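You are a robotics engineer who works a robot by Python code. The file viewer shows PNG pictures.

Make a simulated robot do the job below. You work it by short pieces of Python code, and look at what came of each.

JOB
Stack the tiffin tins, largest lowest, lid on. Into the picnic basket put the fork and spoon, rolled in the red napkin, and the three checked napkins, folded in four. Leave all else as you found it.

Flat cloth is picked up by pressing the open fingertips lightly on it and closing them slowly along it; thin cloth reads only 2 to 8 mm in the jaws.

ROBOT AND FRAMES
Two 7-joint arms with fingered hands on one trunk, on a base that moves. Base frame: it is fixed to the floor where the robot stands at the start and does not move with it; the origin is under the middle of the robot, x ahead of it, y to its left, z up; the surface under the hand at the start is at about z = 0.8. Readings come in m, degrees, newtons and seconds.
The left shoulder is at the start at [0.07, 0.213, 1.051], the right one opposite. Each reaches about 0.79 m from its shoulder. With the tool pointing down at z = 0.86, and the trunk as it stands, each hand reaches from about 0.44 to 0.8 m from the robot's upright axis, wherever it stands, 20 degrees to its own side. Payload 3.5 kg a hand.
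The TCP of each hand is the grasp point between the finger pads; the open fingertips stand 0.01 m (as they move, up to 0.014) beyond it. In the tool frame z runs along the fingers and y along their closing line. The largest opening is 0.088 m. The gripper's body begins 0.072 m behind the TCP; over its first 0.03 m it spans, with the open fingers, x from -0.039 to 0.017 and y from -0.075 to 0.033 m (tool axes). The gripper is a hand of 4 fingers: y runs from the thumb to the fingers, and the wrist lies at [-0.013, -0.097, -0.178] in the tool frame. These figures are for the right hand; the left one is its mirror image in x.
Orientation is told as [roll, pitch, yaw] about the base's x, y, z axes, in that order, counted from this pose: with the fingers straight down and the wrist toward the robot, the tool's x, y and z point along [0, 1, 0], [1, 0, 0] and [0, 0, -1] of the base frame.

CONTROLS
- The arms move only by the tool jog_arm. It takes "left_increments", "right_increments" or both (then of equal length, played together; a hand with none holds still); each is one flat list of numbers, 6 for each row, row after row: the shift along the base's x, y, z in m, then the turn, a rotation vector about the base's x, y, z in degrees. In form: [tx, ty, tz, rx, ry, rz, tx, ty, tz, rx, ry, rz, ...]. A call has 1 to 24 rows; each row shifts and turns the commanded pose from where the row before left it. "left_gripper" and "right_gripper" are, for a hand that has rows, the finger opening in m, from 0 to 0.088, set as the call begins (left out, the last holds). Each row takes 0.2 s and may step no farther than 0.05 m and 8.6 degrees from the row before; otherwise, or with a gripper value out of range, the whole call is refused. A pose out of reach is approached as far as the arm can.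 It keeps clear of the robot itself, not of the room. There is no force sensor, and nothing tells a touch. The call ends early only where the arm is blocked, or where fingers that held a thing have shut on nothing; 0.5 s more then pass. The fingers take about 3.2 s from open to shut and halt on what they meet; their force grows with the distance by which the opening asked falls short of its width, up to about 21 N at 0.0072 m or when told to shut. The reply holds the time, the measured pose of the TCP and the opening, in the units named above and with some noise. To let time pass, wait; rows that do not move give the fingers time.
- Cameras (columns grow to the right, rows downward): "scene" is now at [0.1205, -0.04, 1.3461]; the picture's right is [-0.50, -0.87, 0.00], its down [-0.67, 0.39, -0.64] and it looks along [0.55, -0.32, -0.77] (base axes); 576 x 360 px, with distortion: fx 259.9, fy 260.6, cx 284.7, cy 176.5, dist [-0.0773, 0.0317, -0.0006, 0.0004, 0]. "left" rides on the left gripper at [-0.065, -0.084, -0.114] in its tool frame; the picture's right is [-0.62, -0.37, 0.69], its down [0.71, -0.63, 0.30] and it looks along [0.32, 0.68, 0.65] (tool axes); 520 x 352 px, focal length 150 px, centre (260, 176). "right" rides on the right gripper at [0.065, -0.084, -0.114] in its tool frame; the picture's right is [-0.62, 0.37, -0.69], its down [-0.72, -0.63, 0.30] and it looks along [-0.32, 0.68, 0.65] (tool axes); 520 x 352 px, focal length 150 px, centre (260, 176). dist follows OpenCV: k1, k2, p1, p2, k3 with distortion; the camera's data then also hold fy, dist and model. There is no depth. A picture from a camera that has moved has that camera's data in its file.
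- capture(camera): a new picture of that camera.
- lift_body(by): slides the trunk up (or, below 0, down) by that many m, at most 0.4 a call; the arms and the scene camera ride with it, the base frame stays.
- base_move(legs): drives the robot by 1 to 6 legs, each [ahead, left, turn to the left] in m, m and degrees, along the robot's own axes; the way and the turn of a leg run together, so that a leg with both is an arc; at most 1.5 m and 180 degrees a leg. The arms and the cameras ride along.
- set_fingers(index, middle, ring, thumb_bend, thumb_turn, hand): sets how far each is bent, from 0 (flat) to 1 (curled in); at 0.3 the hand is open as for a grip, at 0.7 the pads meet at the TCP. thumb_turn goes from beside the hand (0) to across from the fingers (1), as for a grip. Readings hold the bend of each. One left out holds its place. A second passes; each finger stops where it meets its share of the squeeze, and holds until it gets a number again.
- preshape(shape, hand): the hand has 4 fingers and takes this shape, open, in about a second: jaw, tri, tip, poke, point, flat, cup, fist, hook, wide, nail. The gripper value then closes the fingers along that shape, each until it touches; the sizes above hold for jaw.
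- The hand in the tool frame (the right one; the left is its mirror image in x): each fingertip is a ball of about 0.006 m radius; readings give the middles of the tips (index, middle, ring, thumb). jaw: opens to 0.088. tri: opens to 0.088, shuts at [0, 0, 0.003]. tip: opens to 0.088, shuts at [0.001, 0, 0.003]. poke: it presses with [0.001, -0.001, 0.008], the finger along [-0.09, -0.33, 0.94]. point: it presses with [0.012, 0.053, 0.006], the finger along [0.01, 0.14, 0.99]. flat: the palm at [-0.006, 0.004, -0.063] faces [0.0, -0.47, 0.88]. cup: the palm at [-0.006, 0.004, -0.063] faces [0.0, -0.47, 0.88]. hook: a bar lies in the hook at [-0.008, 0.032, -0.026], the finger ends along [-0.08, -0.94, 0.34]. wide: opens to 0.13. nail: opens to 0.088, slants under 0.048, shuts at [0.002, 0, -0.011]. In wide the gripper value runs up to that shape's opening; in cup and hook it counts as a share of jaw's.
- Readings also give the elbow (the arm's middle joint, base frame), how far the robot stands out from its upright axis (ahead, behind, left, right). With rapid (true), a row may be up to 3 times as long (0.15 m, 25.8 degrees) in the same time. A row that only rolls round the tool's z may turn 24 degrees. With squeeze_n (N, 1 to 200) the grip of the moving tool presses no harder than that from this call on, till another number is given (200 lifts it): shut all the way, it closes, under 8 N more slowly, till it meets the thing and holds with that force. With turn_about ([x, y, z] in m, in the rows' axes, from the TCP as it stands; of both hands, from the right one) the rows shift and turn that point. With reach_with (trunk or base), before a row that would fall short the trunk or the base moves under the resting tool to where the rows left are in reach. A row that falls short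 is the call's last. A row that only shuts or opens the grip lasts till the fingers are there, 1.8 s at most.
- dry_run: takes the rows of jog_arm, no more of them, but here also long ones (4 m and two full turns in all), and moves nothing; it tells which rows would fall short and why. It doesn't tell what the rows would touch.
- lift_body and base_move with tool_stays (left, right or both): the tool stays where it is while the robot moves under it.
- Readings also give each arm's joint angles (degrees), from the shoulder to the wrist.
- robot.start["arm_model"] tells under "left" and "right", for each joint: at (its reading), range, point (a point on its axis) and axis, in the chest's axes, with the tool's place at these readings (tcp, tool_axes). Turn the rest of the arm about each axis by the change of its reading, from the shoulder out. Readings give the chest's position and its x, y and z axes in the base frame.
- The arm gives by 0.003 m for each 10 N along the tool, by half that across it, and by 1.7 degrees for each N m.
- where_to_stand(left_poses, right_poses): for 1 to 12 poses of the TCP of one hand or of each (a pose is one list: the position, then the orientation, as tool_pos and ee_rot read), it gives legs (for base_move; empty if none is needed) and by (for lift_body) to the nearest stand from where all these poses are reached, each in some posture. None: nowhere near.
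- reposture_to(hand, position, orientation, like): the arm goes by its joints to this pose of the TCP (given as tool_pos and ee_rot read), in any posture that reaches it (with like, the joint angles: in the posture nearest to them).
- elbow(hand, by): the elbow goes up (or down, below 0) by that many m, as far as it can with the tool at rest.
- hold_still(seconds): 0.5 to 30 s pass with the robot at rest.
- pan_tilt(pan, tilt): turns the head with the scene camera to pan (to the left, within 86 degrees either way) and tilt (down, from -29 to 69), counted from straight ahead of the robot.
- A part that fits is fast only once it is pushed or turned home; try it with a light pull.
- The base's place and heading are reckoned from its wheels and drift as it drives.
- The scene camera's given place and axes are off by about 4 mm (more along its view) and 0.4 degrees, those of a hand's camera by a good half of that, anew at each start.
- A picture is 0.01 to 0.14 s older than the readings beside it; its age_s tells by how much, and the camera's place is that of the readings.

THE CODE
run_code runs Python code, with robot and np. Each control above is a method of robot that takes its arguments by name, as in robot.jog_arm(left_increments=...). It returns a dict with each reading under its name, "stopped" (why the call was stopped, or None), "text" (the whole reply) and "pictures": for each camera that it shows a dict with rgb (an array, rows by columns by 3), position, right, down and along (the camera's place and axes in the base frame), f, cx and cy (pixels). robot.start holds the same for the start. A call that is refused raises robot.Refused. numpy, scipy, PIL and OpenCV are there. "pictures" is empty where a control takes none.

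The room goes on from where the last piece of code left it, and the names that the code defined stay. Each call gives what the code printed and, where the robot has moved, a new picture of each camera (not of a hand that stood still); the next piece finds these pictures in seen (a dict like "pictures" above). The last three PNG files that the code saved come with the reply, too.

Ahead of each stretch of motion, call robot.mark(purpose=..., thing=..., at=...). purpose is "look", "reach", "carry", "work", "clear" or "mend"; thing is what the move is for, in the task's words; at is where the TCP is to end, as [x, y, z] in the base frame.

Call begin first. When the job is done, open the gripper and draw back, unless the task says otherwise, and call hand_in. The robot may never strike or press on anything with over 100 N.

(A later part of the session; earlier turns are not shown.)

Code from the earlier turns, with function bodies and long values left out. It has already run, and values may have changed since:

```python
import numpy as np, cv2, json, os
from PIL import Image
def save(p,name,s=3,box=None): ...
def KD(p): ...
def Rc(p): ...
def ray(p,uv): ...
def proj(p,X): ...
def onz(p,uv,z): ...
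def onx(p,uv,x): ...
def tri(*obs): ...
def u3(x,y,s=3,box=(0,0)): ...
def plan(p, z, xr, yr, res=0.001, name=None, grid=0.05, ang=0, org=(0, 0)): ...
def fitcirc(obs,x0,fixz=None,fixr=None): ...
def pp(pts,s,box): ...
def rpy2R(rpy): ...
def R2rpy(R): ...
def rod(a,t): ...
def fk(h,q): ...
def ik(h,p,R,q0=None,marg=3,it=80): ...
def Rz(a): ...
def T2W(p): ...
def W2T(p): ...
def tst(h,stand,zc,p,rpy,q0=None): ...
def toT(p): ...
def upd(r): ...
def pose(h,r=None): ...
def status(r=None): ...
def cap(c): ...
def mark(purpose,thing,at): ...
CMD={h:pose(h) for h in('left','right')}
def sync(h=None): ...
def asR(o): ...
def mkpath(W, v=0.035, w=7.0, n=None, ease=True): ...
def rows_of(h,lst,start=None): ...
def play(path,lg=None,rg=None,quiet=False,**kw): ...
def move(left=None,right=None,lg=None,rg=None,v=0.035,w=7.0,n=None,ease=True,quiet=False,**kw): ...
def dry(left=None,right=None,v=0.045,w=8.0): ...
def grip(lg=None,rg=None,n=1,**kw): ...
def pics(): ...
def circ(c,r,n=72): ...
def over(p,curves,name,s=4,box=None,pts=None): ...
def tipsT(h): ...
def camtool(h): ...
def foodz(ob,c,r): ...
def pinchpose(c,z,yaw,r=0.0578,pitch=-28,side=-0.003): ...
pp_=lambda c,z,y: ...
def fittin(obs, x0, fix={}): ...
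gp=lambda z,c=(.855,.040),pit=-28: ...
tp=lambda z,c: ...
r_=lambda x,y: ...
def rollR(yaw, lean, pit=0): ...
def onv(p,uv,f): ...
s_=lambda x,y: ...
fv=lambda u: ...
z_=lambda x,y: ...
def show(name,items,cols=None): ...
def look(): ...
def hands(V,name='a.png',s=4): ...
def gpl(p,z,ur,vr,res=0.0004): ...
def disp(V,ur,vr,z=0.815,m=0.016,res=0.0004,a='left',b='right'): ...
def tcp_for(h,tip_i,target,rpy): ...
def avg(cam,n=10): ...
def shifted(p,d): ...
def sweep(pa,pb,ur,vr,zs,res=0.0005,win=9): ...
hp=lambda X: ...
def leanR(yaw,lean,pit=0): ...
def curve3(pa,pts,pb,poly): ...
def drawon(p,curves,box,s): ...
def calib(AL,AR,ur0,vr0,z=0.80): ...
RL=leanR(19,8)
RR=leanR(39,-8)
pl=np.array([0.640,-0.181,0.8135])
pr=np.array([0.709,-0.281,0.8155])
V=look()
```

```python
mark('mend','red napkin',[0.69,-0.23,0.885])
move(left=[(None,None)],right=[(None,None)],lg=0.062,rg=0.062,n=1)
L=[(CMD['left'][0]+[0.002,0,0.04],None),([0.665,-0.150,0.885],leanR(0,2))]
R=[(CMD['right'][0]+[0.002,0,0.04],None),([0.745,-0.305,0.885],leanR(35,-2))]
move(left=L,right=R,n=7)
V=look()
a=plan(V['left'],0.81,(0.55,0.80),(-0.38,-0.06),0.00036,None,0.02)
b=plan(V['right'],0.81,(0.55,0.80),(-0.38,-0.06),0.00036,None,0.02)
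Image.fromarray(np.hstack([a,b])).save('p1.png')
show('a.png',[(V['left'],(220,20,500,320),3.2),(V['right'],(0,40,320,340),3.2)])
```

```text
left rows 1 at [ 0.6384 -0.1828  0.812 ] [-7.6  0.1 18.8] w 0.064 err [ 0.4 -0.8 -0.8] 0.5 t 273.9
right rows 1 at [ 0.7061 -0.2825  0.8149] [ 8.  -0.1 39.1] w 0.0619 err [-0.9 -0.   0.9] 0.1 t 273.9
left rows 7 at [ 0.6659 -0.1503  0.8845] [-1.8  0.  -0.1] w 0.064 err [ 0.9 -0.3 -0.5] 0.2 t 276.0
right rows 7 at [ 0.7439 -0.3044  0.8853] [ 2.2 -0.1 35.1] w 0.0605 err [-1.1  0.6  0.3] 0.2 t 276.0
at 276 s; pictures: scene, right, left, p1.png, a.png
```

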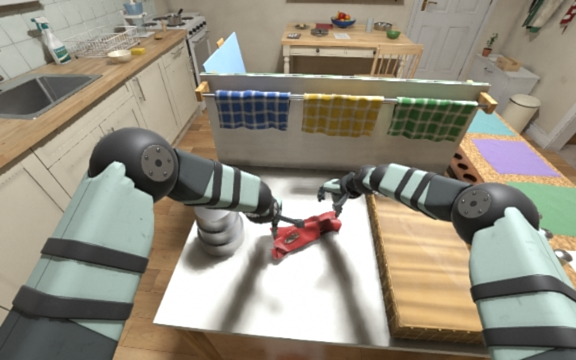

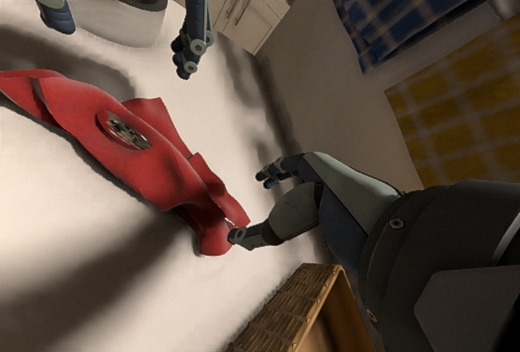

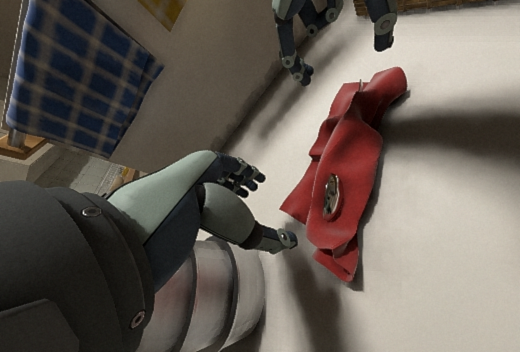

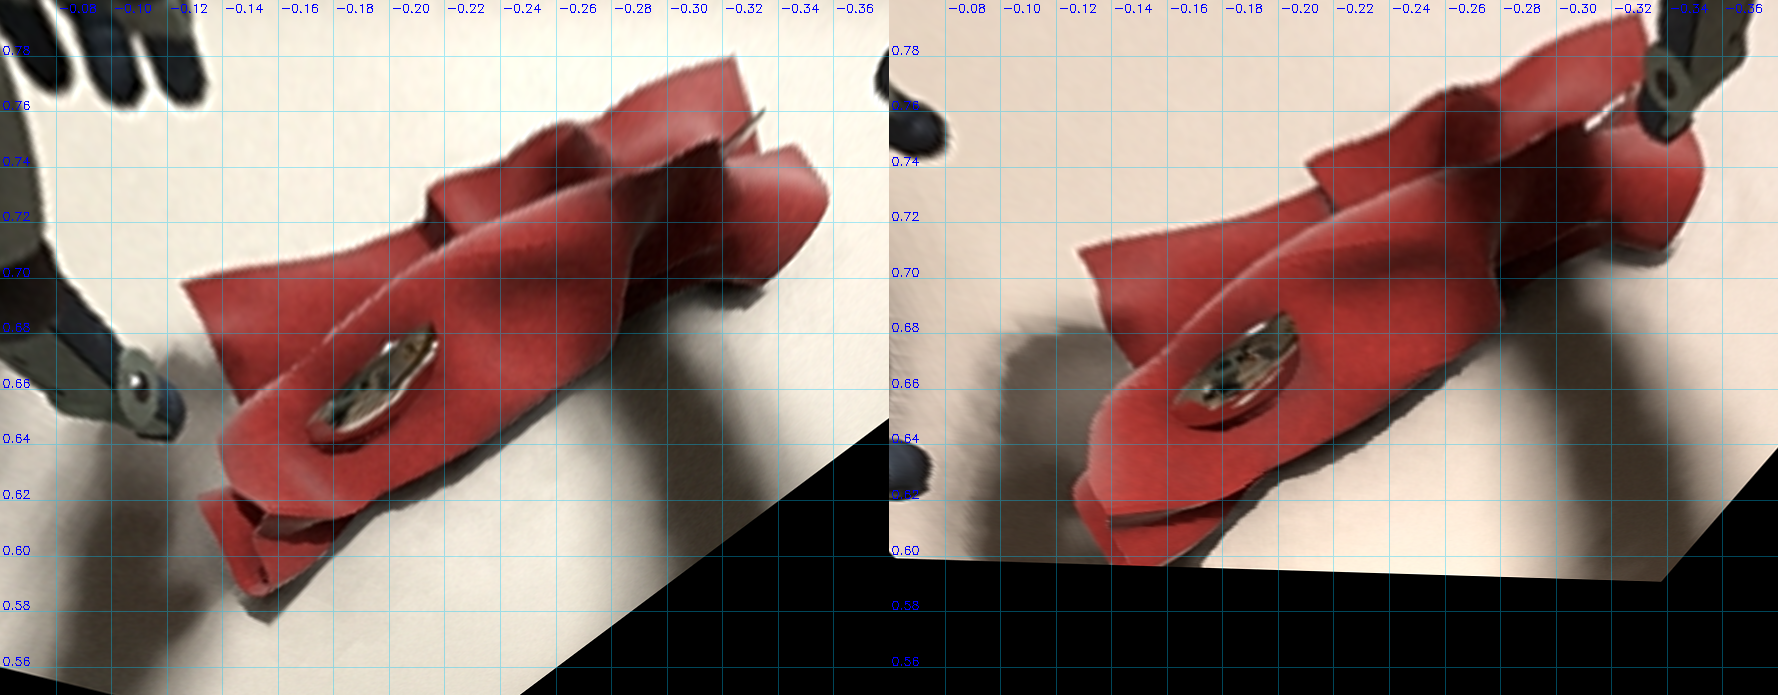

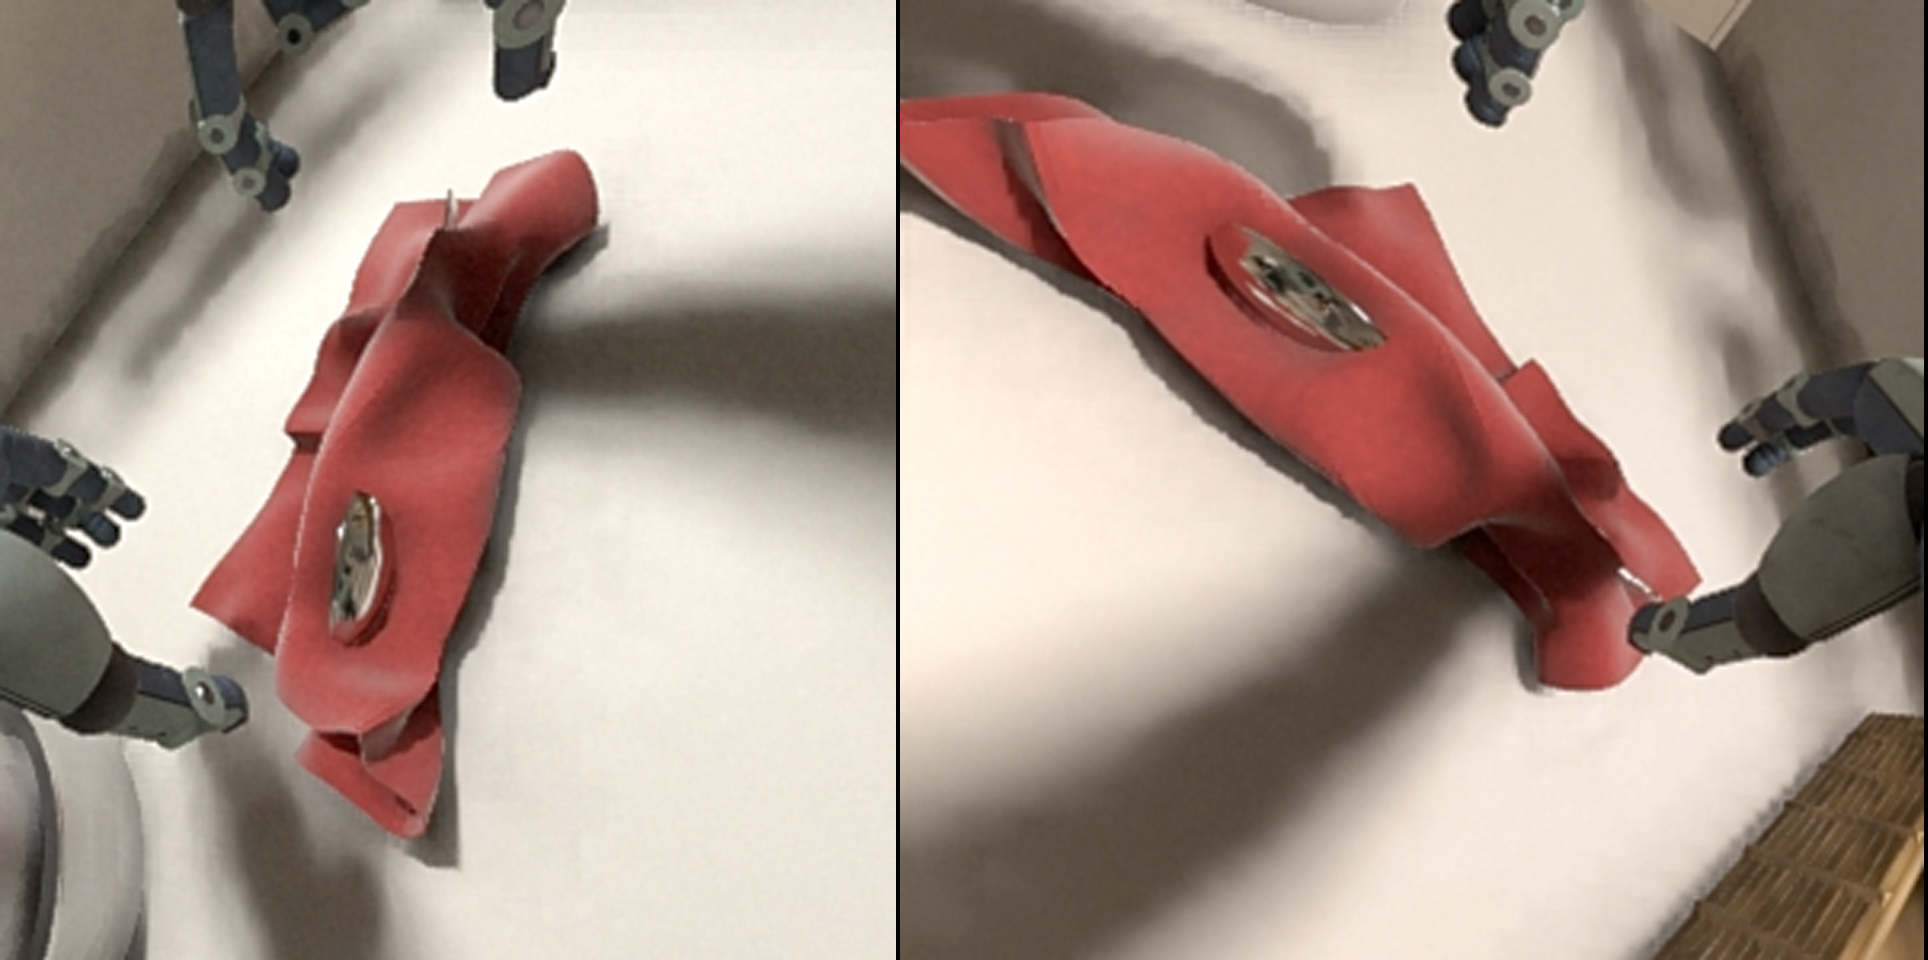

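```python
def dirv(y): return np.array([np.cos(np.radians(y)),np.sin(np.radians(y)),0])
rl=[0,2,12];p0=np.array([0.682,-0.1445,0.8098])
mark('mend','red napkin',p0)
move(left=[(p0+[0,0,0.03],rl),(p0,rl)],lg=0.031,n=7,squeeze_n=200)
print(tipsT('left'))
V0=look()
move(left=[(p0-dirv(12)*0.013,None)],lg=0,n=8,ease=False,squeeze_n=10)
print(tipsT('left'))
V=look()
show('a.png',[(V0['left'],(210,140,330,260),5),(V['left'],(210,140,330,260),5),(V['right'],(80,30,200,150),5)])
```

```text
left rows 7 at [ 0.6831 -0.1452  0.8109] [ 0.1  1.9 11.7] w 0.0294 err [ 1.1 -0.7  1.1] 0.3 t 277.9
[[ 0.7037 -0.146   0.8077]
 [ 0.7027 -0.1326  0.8077]
 [ 0.7008 -0.1184  0.8092]
 [ 0.6611 -0.1497  0.8086]]
left rows 8 at [ 0.6714 -0.1488  0.8116] [ 0.1  1.9 11.7] w 0.0 err [ 2.1 -1.6  1.8] 0.3 t 280.0
[[ 0.6771 -0.1532  0.8078]
 [ 0.6749 -0.1388  0.8073]
 [ 0.6646 -0.1266  0.8119]
 [ 0.6652 -0.1498  0.8075]]
at 280 s; pictures: scene, left, a.png
```

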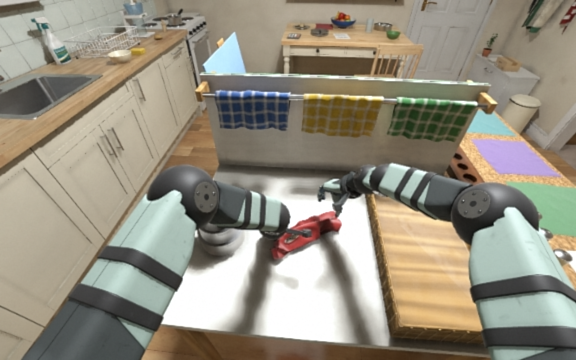

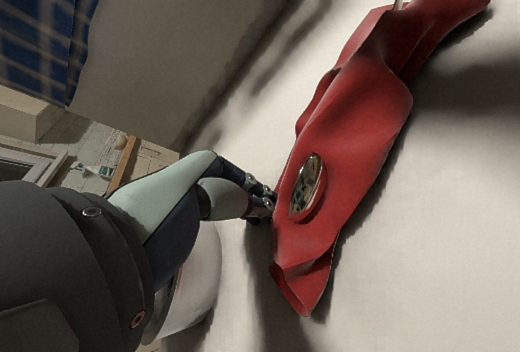

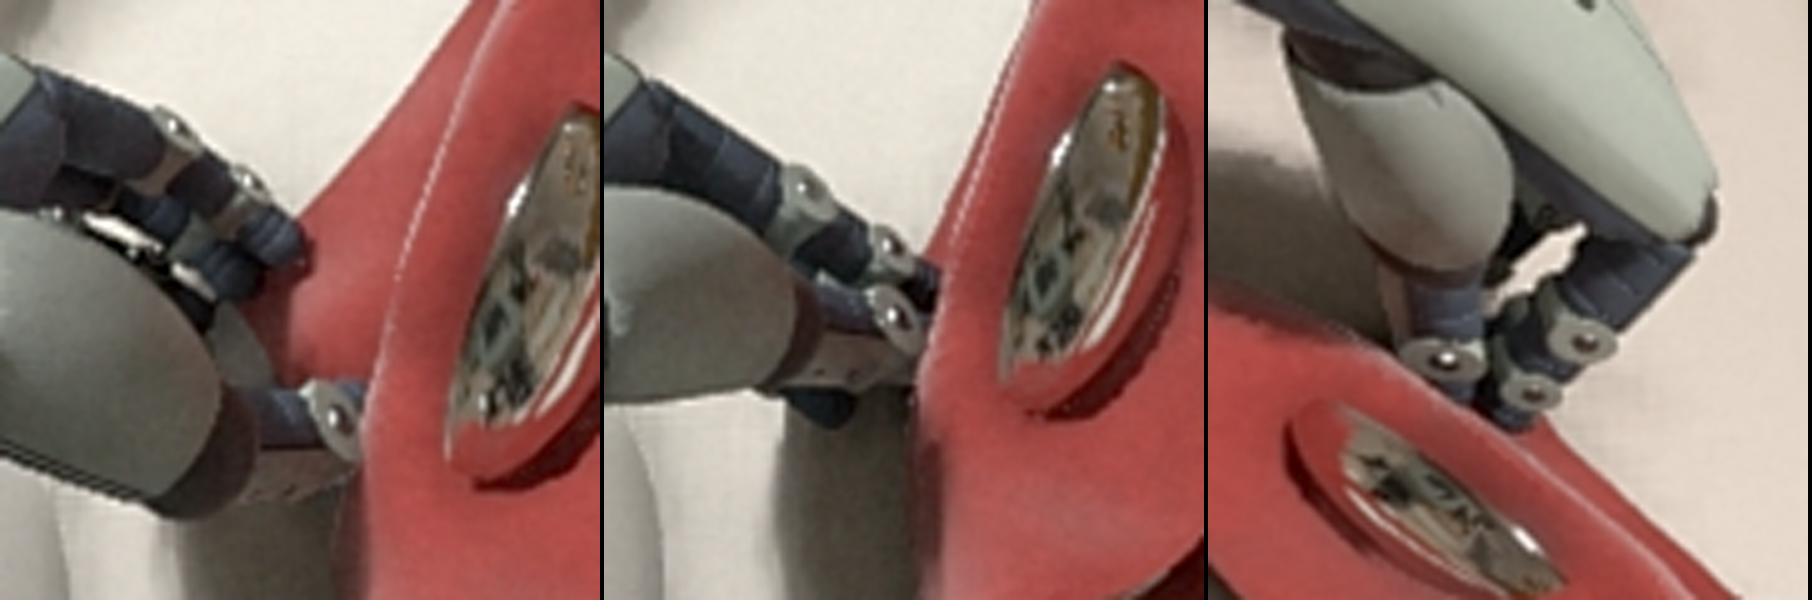

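```python
move(left=[([0.675,-0.148,0.825],None),([0.678,-0.147,0.845],None)],n=4)
print(tipsT('left'))
V=look()
show('a.png',[(V['left'],(210,60,420,330),3.5),(V['right'],(0,20,270,290),3.5)])
```

```text
left rows 4 at [ 0.6796 -0.1487  0.8448] [ 0.1  2.1 11.7] w 0.0 err [ 1.6 -1.7 -0.2] 0.3 t 281.2
[[ 0.6858 -0.1525  0.8406]
 [ 0.6822 -0.1377  0.8394]
 [ 0.6728 -0.1265  0.8451]
 [ 0.6734 -0.1498  0.8407]]
at 281 s; pictures: scene, left, a.png
```

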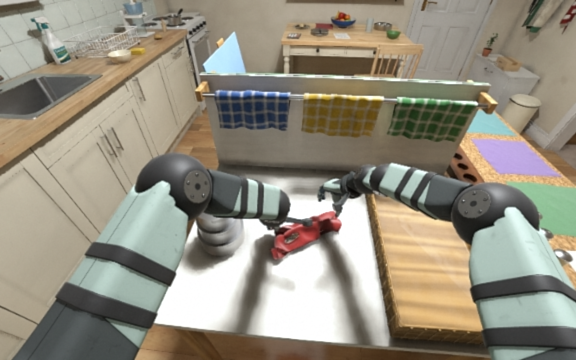

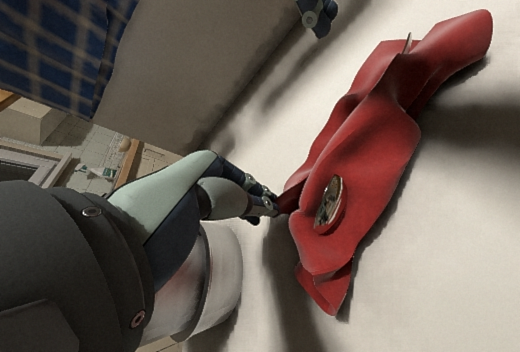

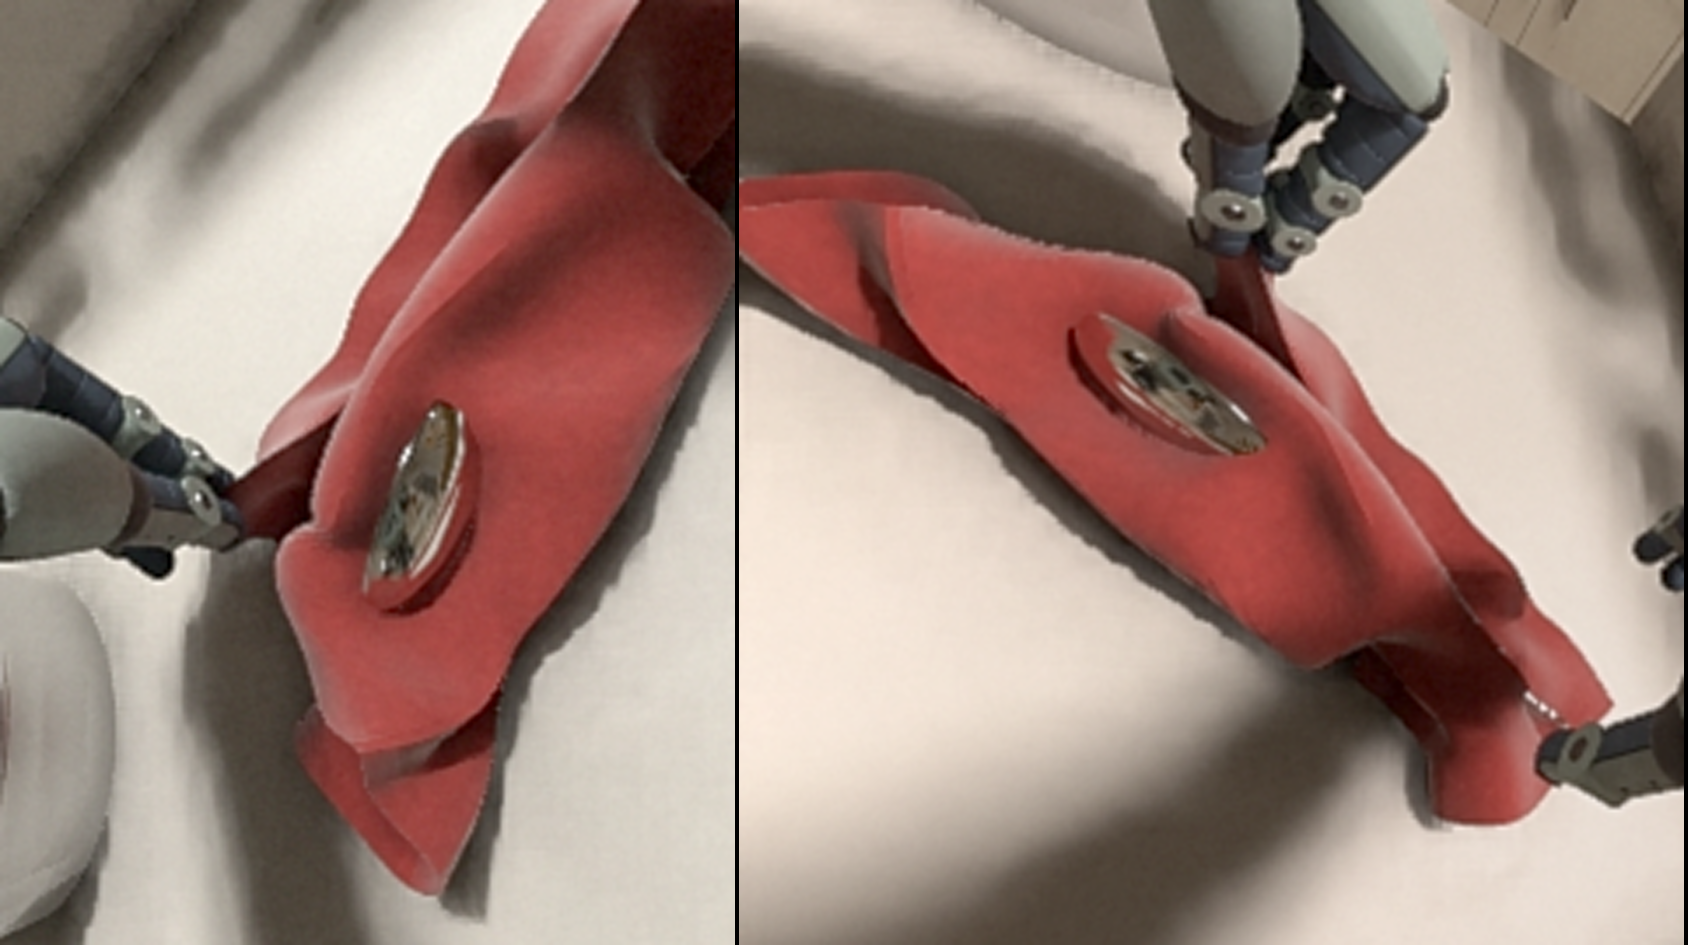

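```python
mark('mend','red napkin',[0.635,-0.135,0.915])
move(left=[([0.668,-0.138,0.885],None),([0.635,-0.135,0.915],[0,0,8])],n=7)
V=look()
show('a.png',[(V['left'],(210,60,460,352),3.2),(V['right'],(0,0,300,292),3.2)])
save(V['scene'],'s.png',9,(250,190,370,280))
```

```text
left rows 7 at [ 0.6363 -0.1362  0.914 ] [-0.1  0.3  7.8] w 0.0 err [ 1.3 -1.2 -1. ] 0.4 t 283.1
at 283 s; pictures: scene, left, a.png, s.png
```

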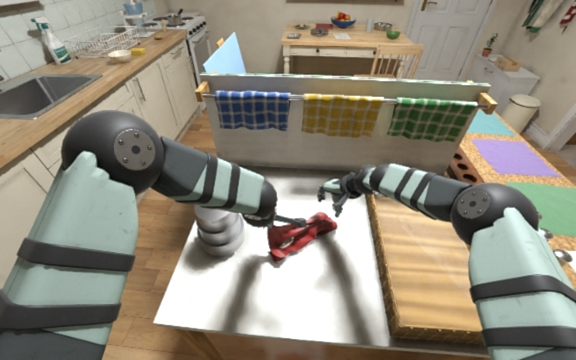

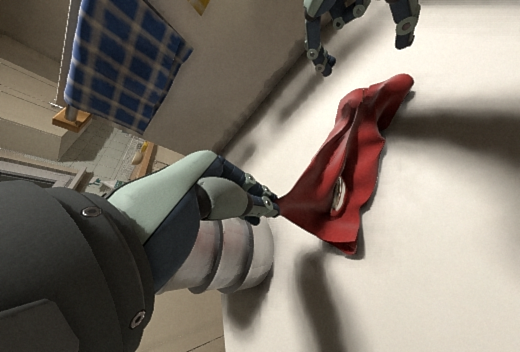

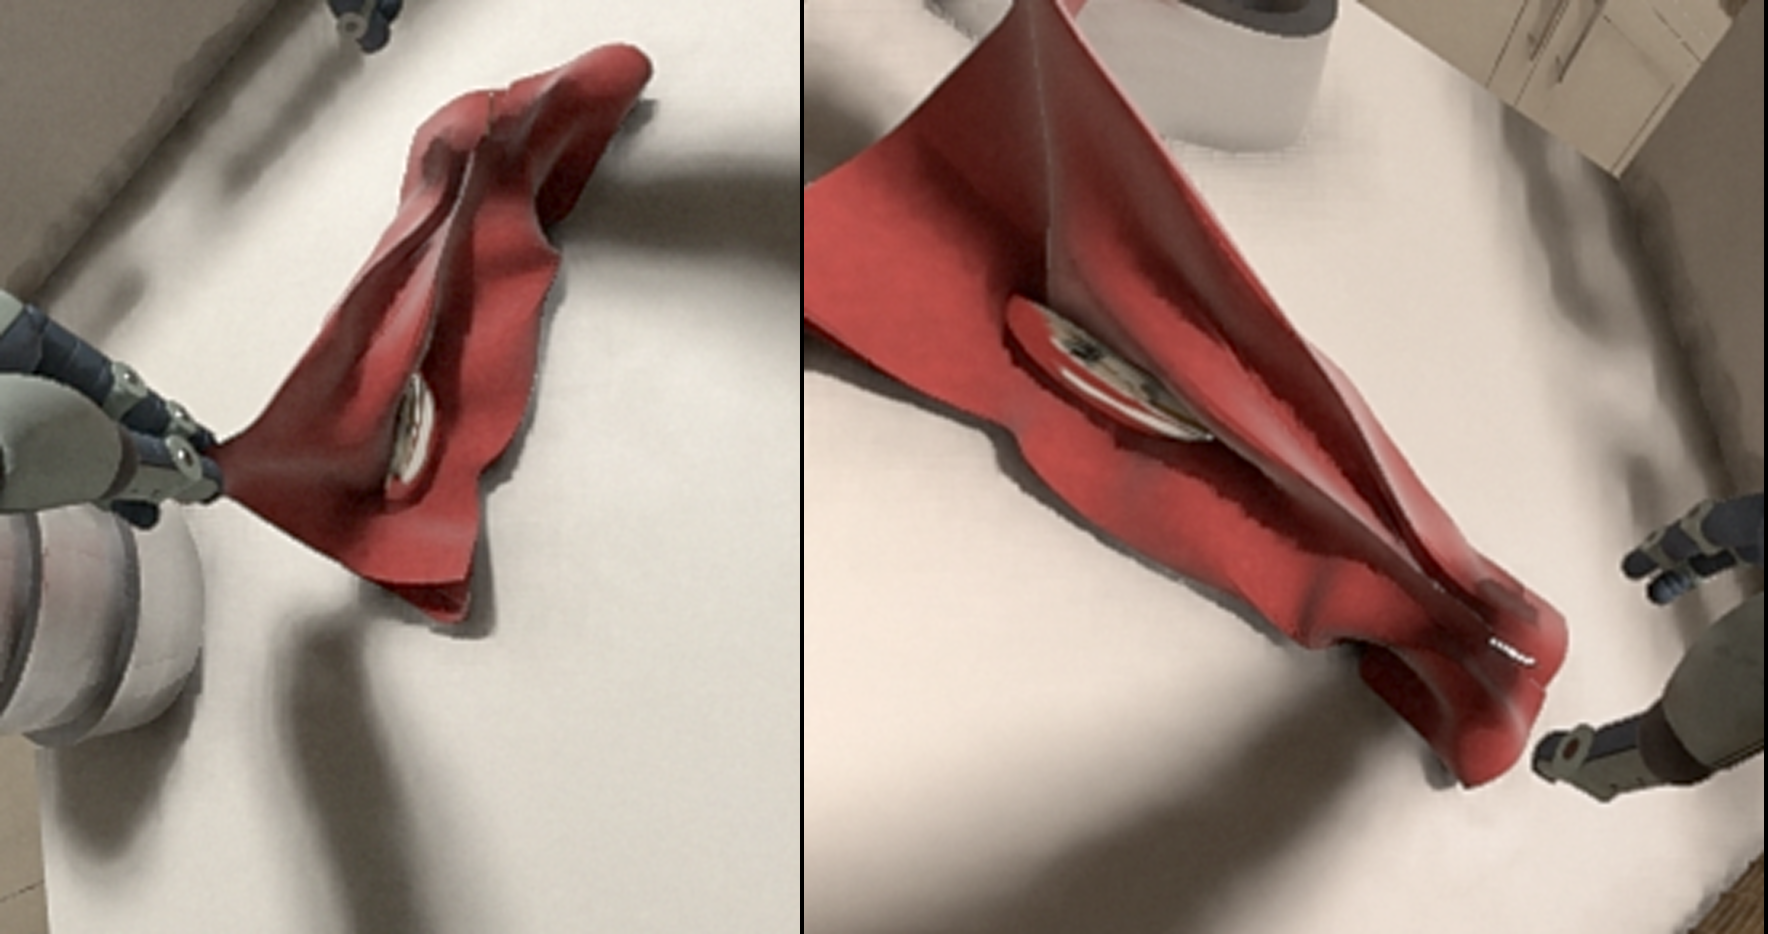

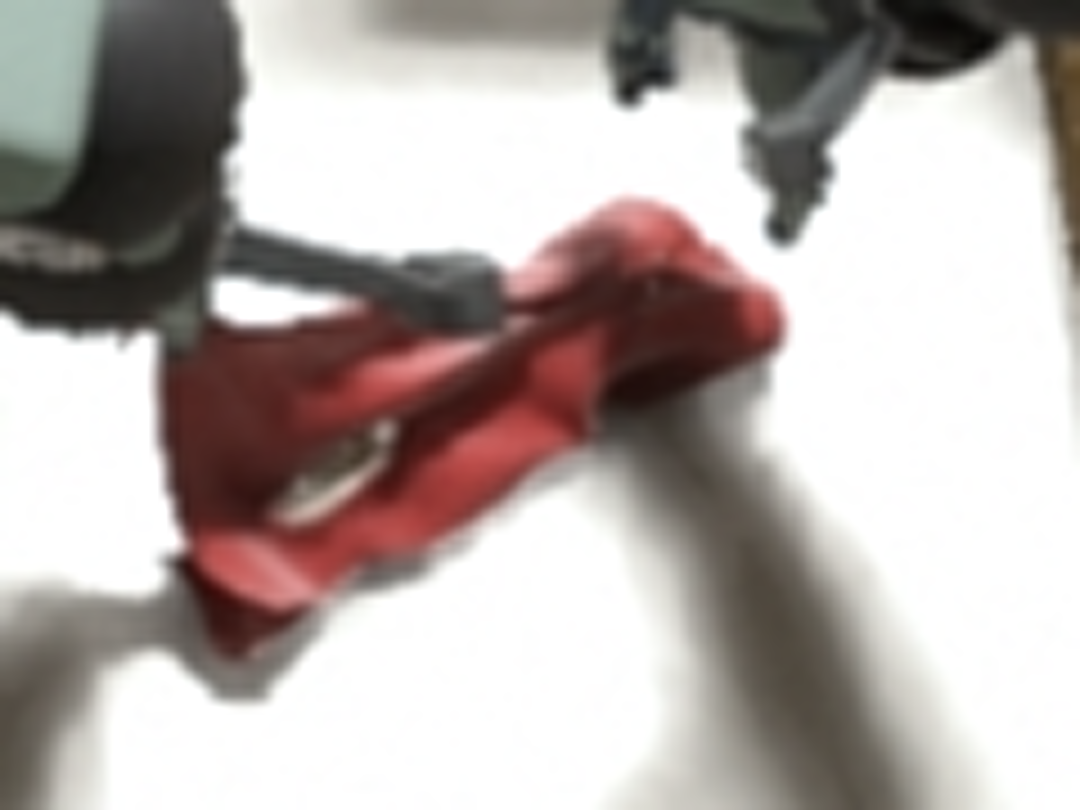

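```python
PL=shifted(V['left'],[0.010,-0.002,0])
lp=[(210+x/3.2,60+y/3.2) for x,y in[(235,440),(300,360),(350,285),(400,205),(405,160),(430,115)]]
rp=[((x-804)/3.2,y/3.2) for x,y in[(1080,25),(1200,200),(1318,350),(1400,470),(1465,552),(1550,600)]]
curve3(V['right'],rp,PL,lp)
AS=avg('scene',8)
plan(AS,0.825,(0.58,0.80),(-0.38,-0.10),0.00035,None,0.02)
Image.fromarray(plan(AS,0.825,(0.58,0.80),(-0.38,-0.10),0.00035,None,0.02).clip(0,255).astype('u1')).save('p2.png')
AR=avg('right',5);AR['rgb']=(255*(AR['rgb']/255).clip(0,1)**0.7).astype('u1');AL=avg('left',5);AL['rgb']=(255*(AL['rgb']/255).clip(0,1)**0.7).astype('u1')
show('a.png',[(AL,(305,65,420,175),8),(AR,(140,95,250,220),7)])
print(V['left']['position'],V['right']['position'])
```

```text
(86.25, 7.8125) (array([ 0.6478, -0.1571,  0.903 ]), [0.0001, 0.0001])
(123.75, 62.5) (array([ 0.6635, -0.1747,  0.8879]), [0.0, 0.0])
(160.625, 109.375) (array([ 0.6946, -0.1784,  0.8476]), [0.0, 0.0])
(186.25, 146.875) (array([ 0.7025, -0.2319,  0.8662]), [0.0, 0.0])
(206.5625, 172.5) (array([ 0.7425, -0.2448,  0.8195]), [0.0008, 0.0008])
(233.125, 187.5) (array([ 0.3185, -0.3737,  1.4363]), [0.0001, 0.0001])
[ 0.5625 -0.2119  1.0277] [ 0.6405 -0.303   1.0028]
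at 287 s; pictures: p2.png, a.png
```

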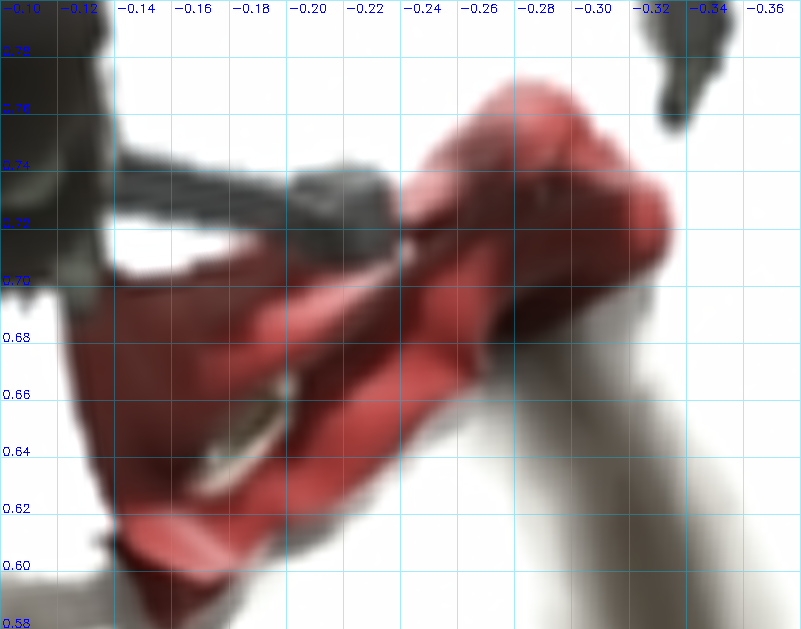

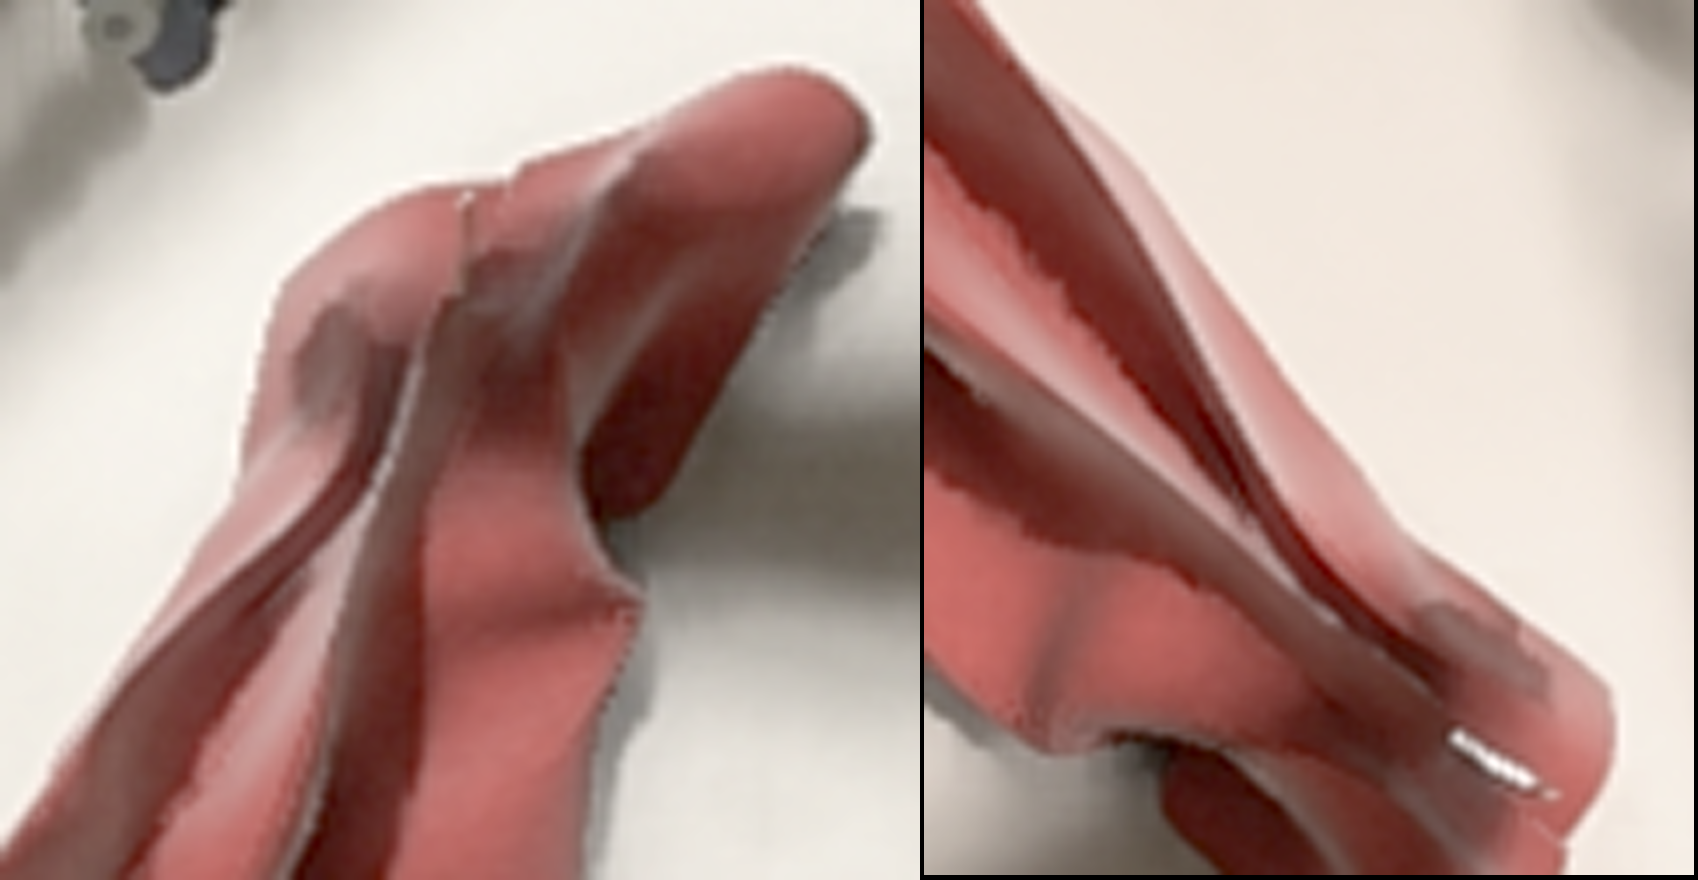

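```python
move(left=[([0.620,-0.158,0.945],None)],n=5)
V=look()
show('a.png',[(V['left'],(210,60,460,352),3.2),(V['right'],(0,0,300,292),3.2)])
save(V['scene'],'s.png',9,(250,190,370,280))
```

```text
left rows 5 at [ 0.6214 -0.1592  0.9447] [-0.1  0.2  7.9] w 0.0 err [ 1.4 -1.2 -0.3] 0.2 t 291.2
at 291 s; pictures: scene, left, a.png, s.png
```

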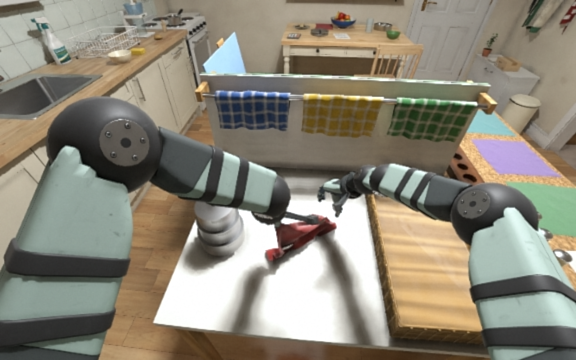

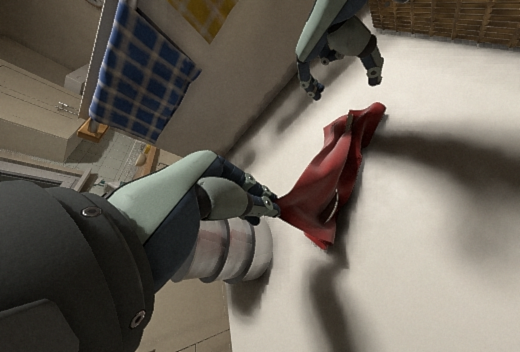

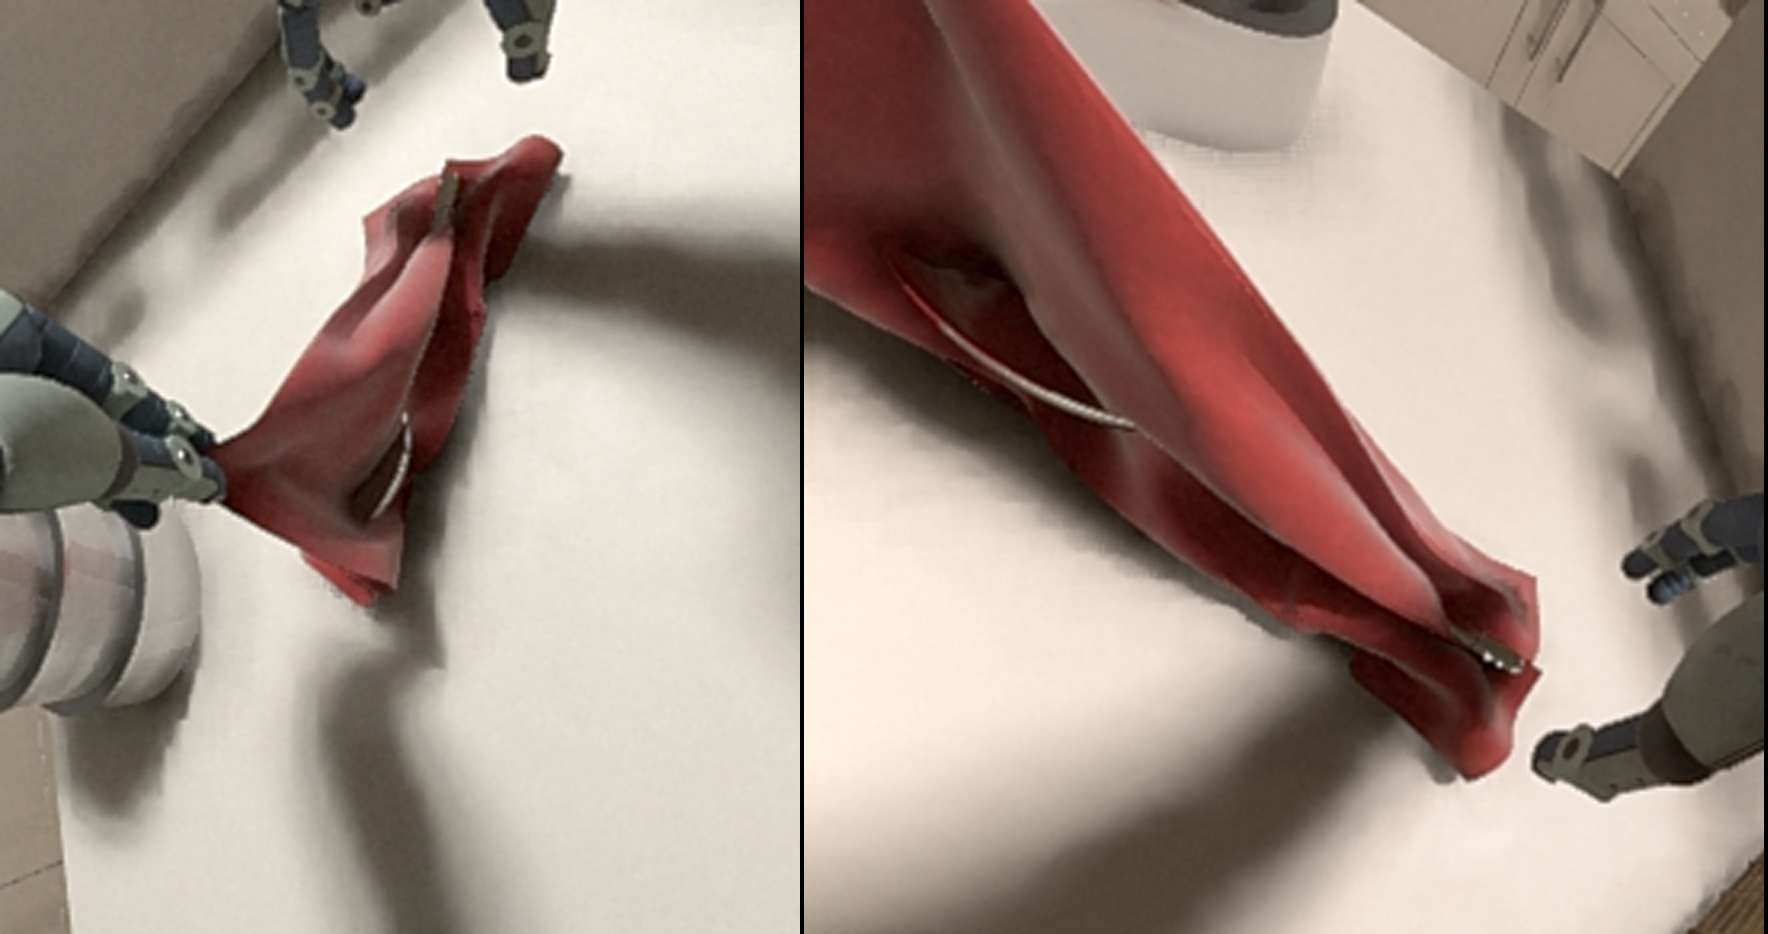

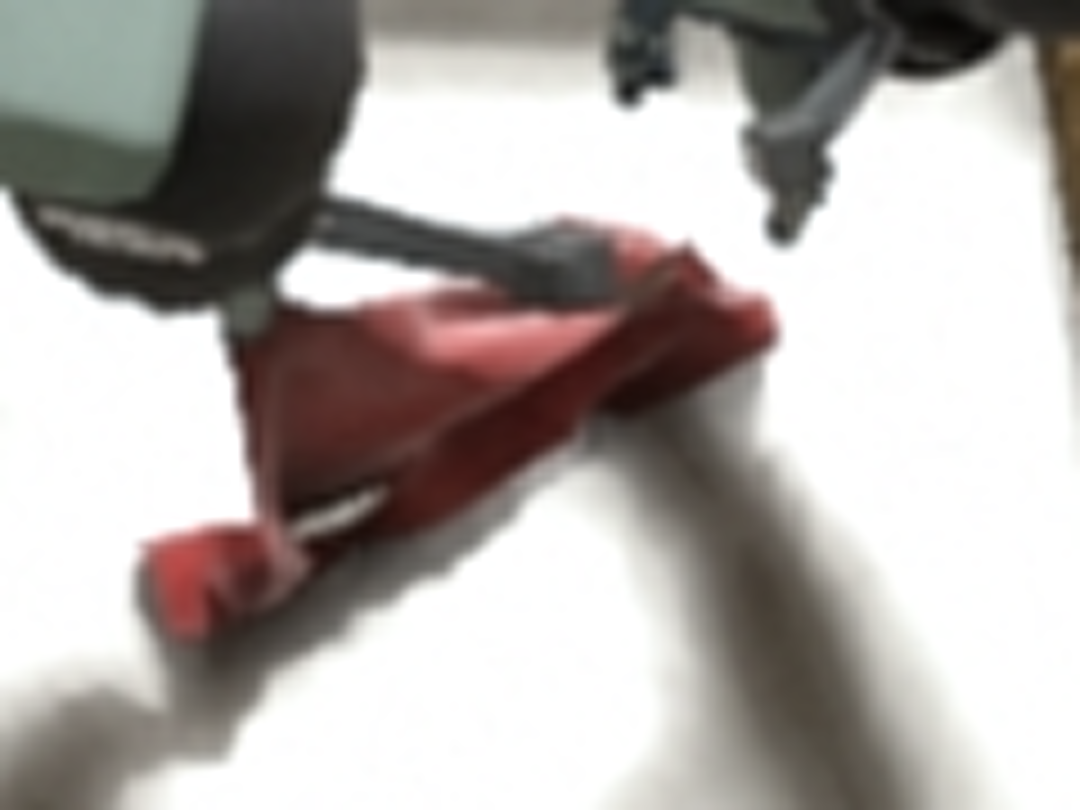

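```python
mark('mend','red napkin',[0.545,-0.17,0.84])
L=[([0.590,-0.160,0.915],[0,-4,8]),([0.560,-0.165,0.875],[0,-8,6]),([0.542,-0.168,0.842],[0,-10,4])]
dry(left=L)
move(left=L,n=9)
V=look()
show('a.png',[(V['left'],(210,0,460,292),3.2),(V['right'],(0,0,300,292),3.2)])
save(V['scene'],'s.png',9,(240,195,370,295))
```

```text
every row is in reach
left fingertips at the last pose, as now bent (base frame): [[0.509, -0.268, 0.838], [0.511, -0.253, 0.837], [0.505, -0.24, 0.841], [0.499, -0.261, 0.836]]
left rows 9 at [ 0.5432 -0.1697  0.842 ] [ 0.1 -9.9  4. ] w 0.0 err [ 1.2 -1.7 -0. ] 0.1 t 293.4
at 293 s; pictures: scene, left, a.png, s.png
```

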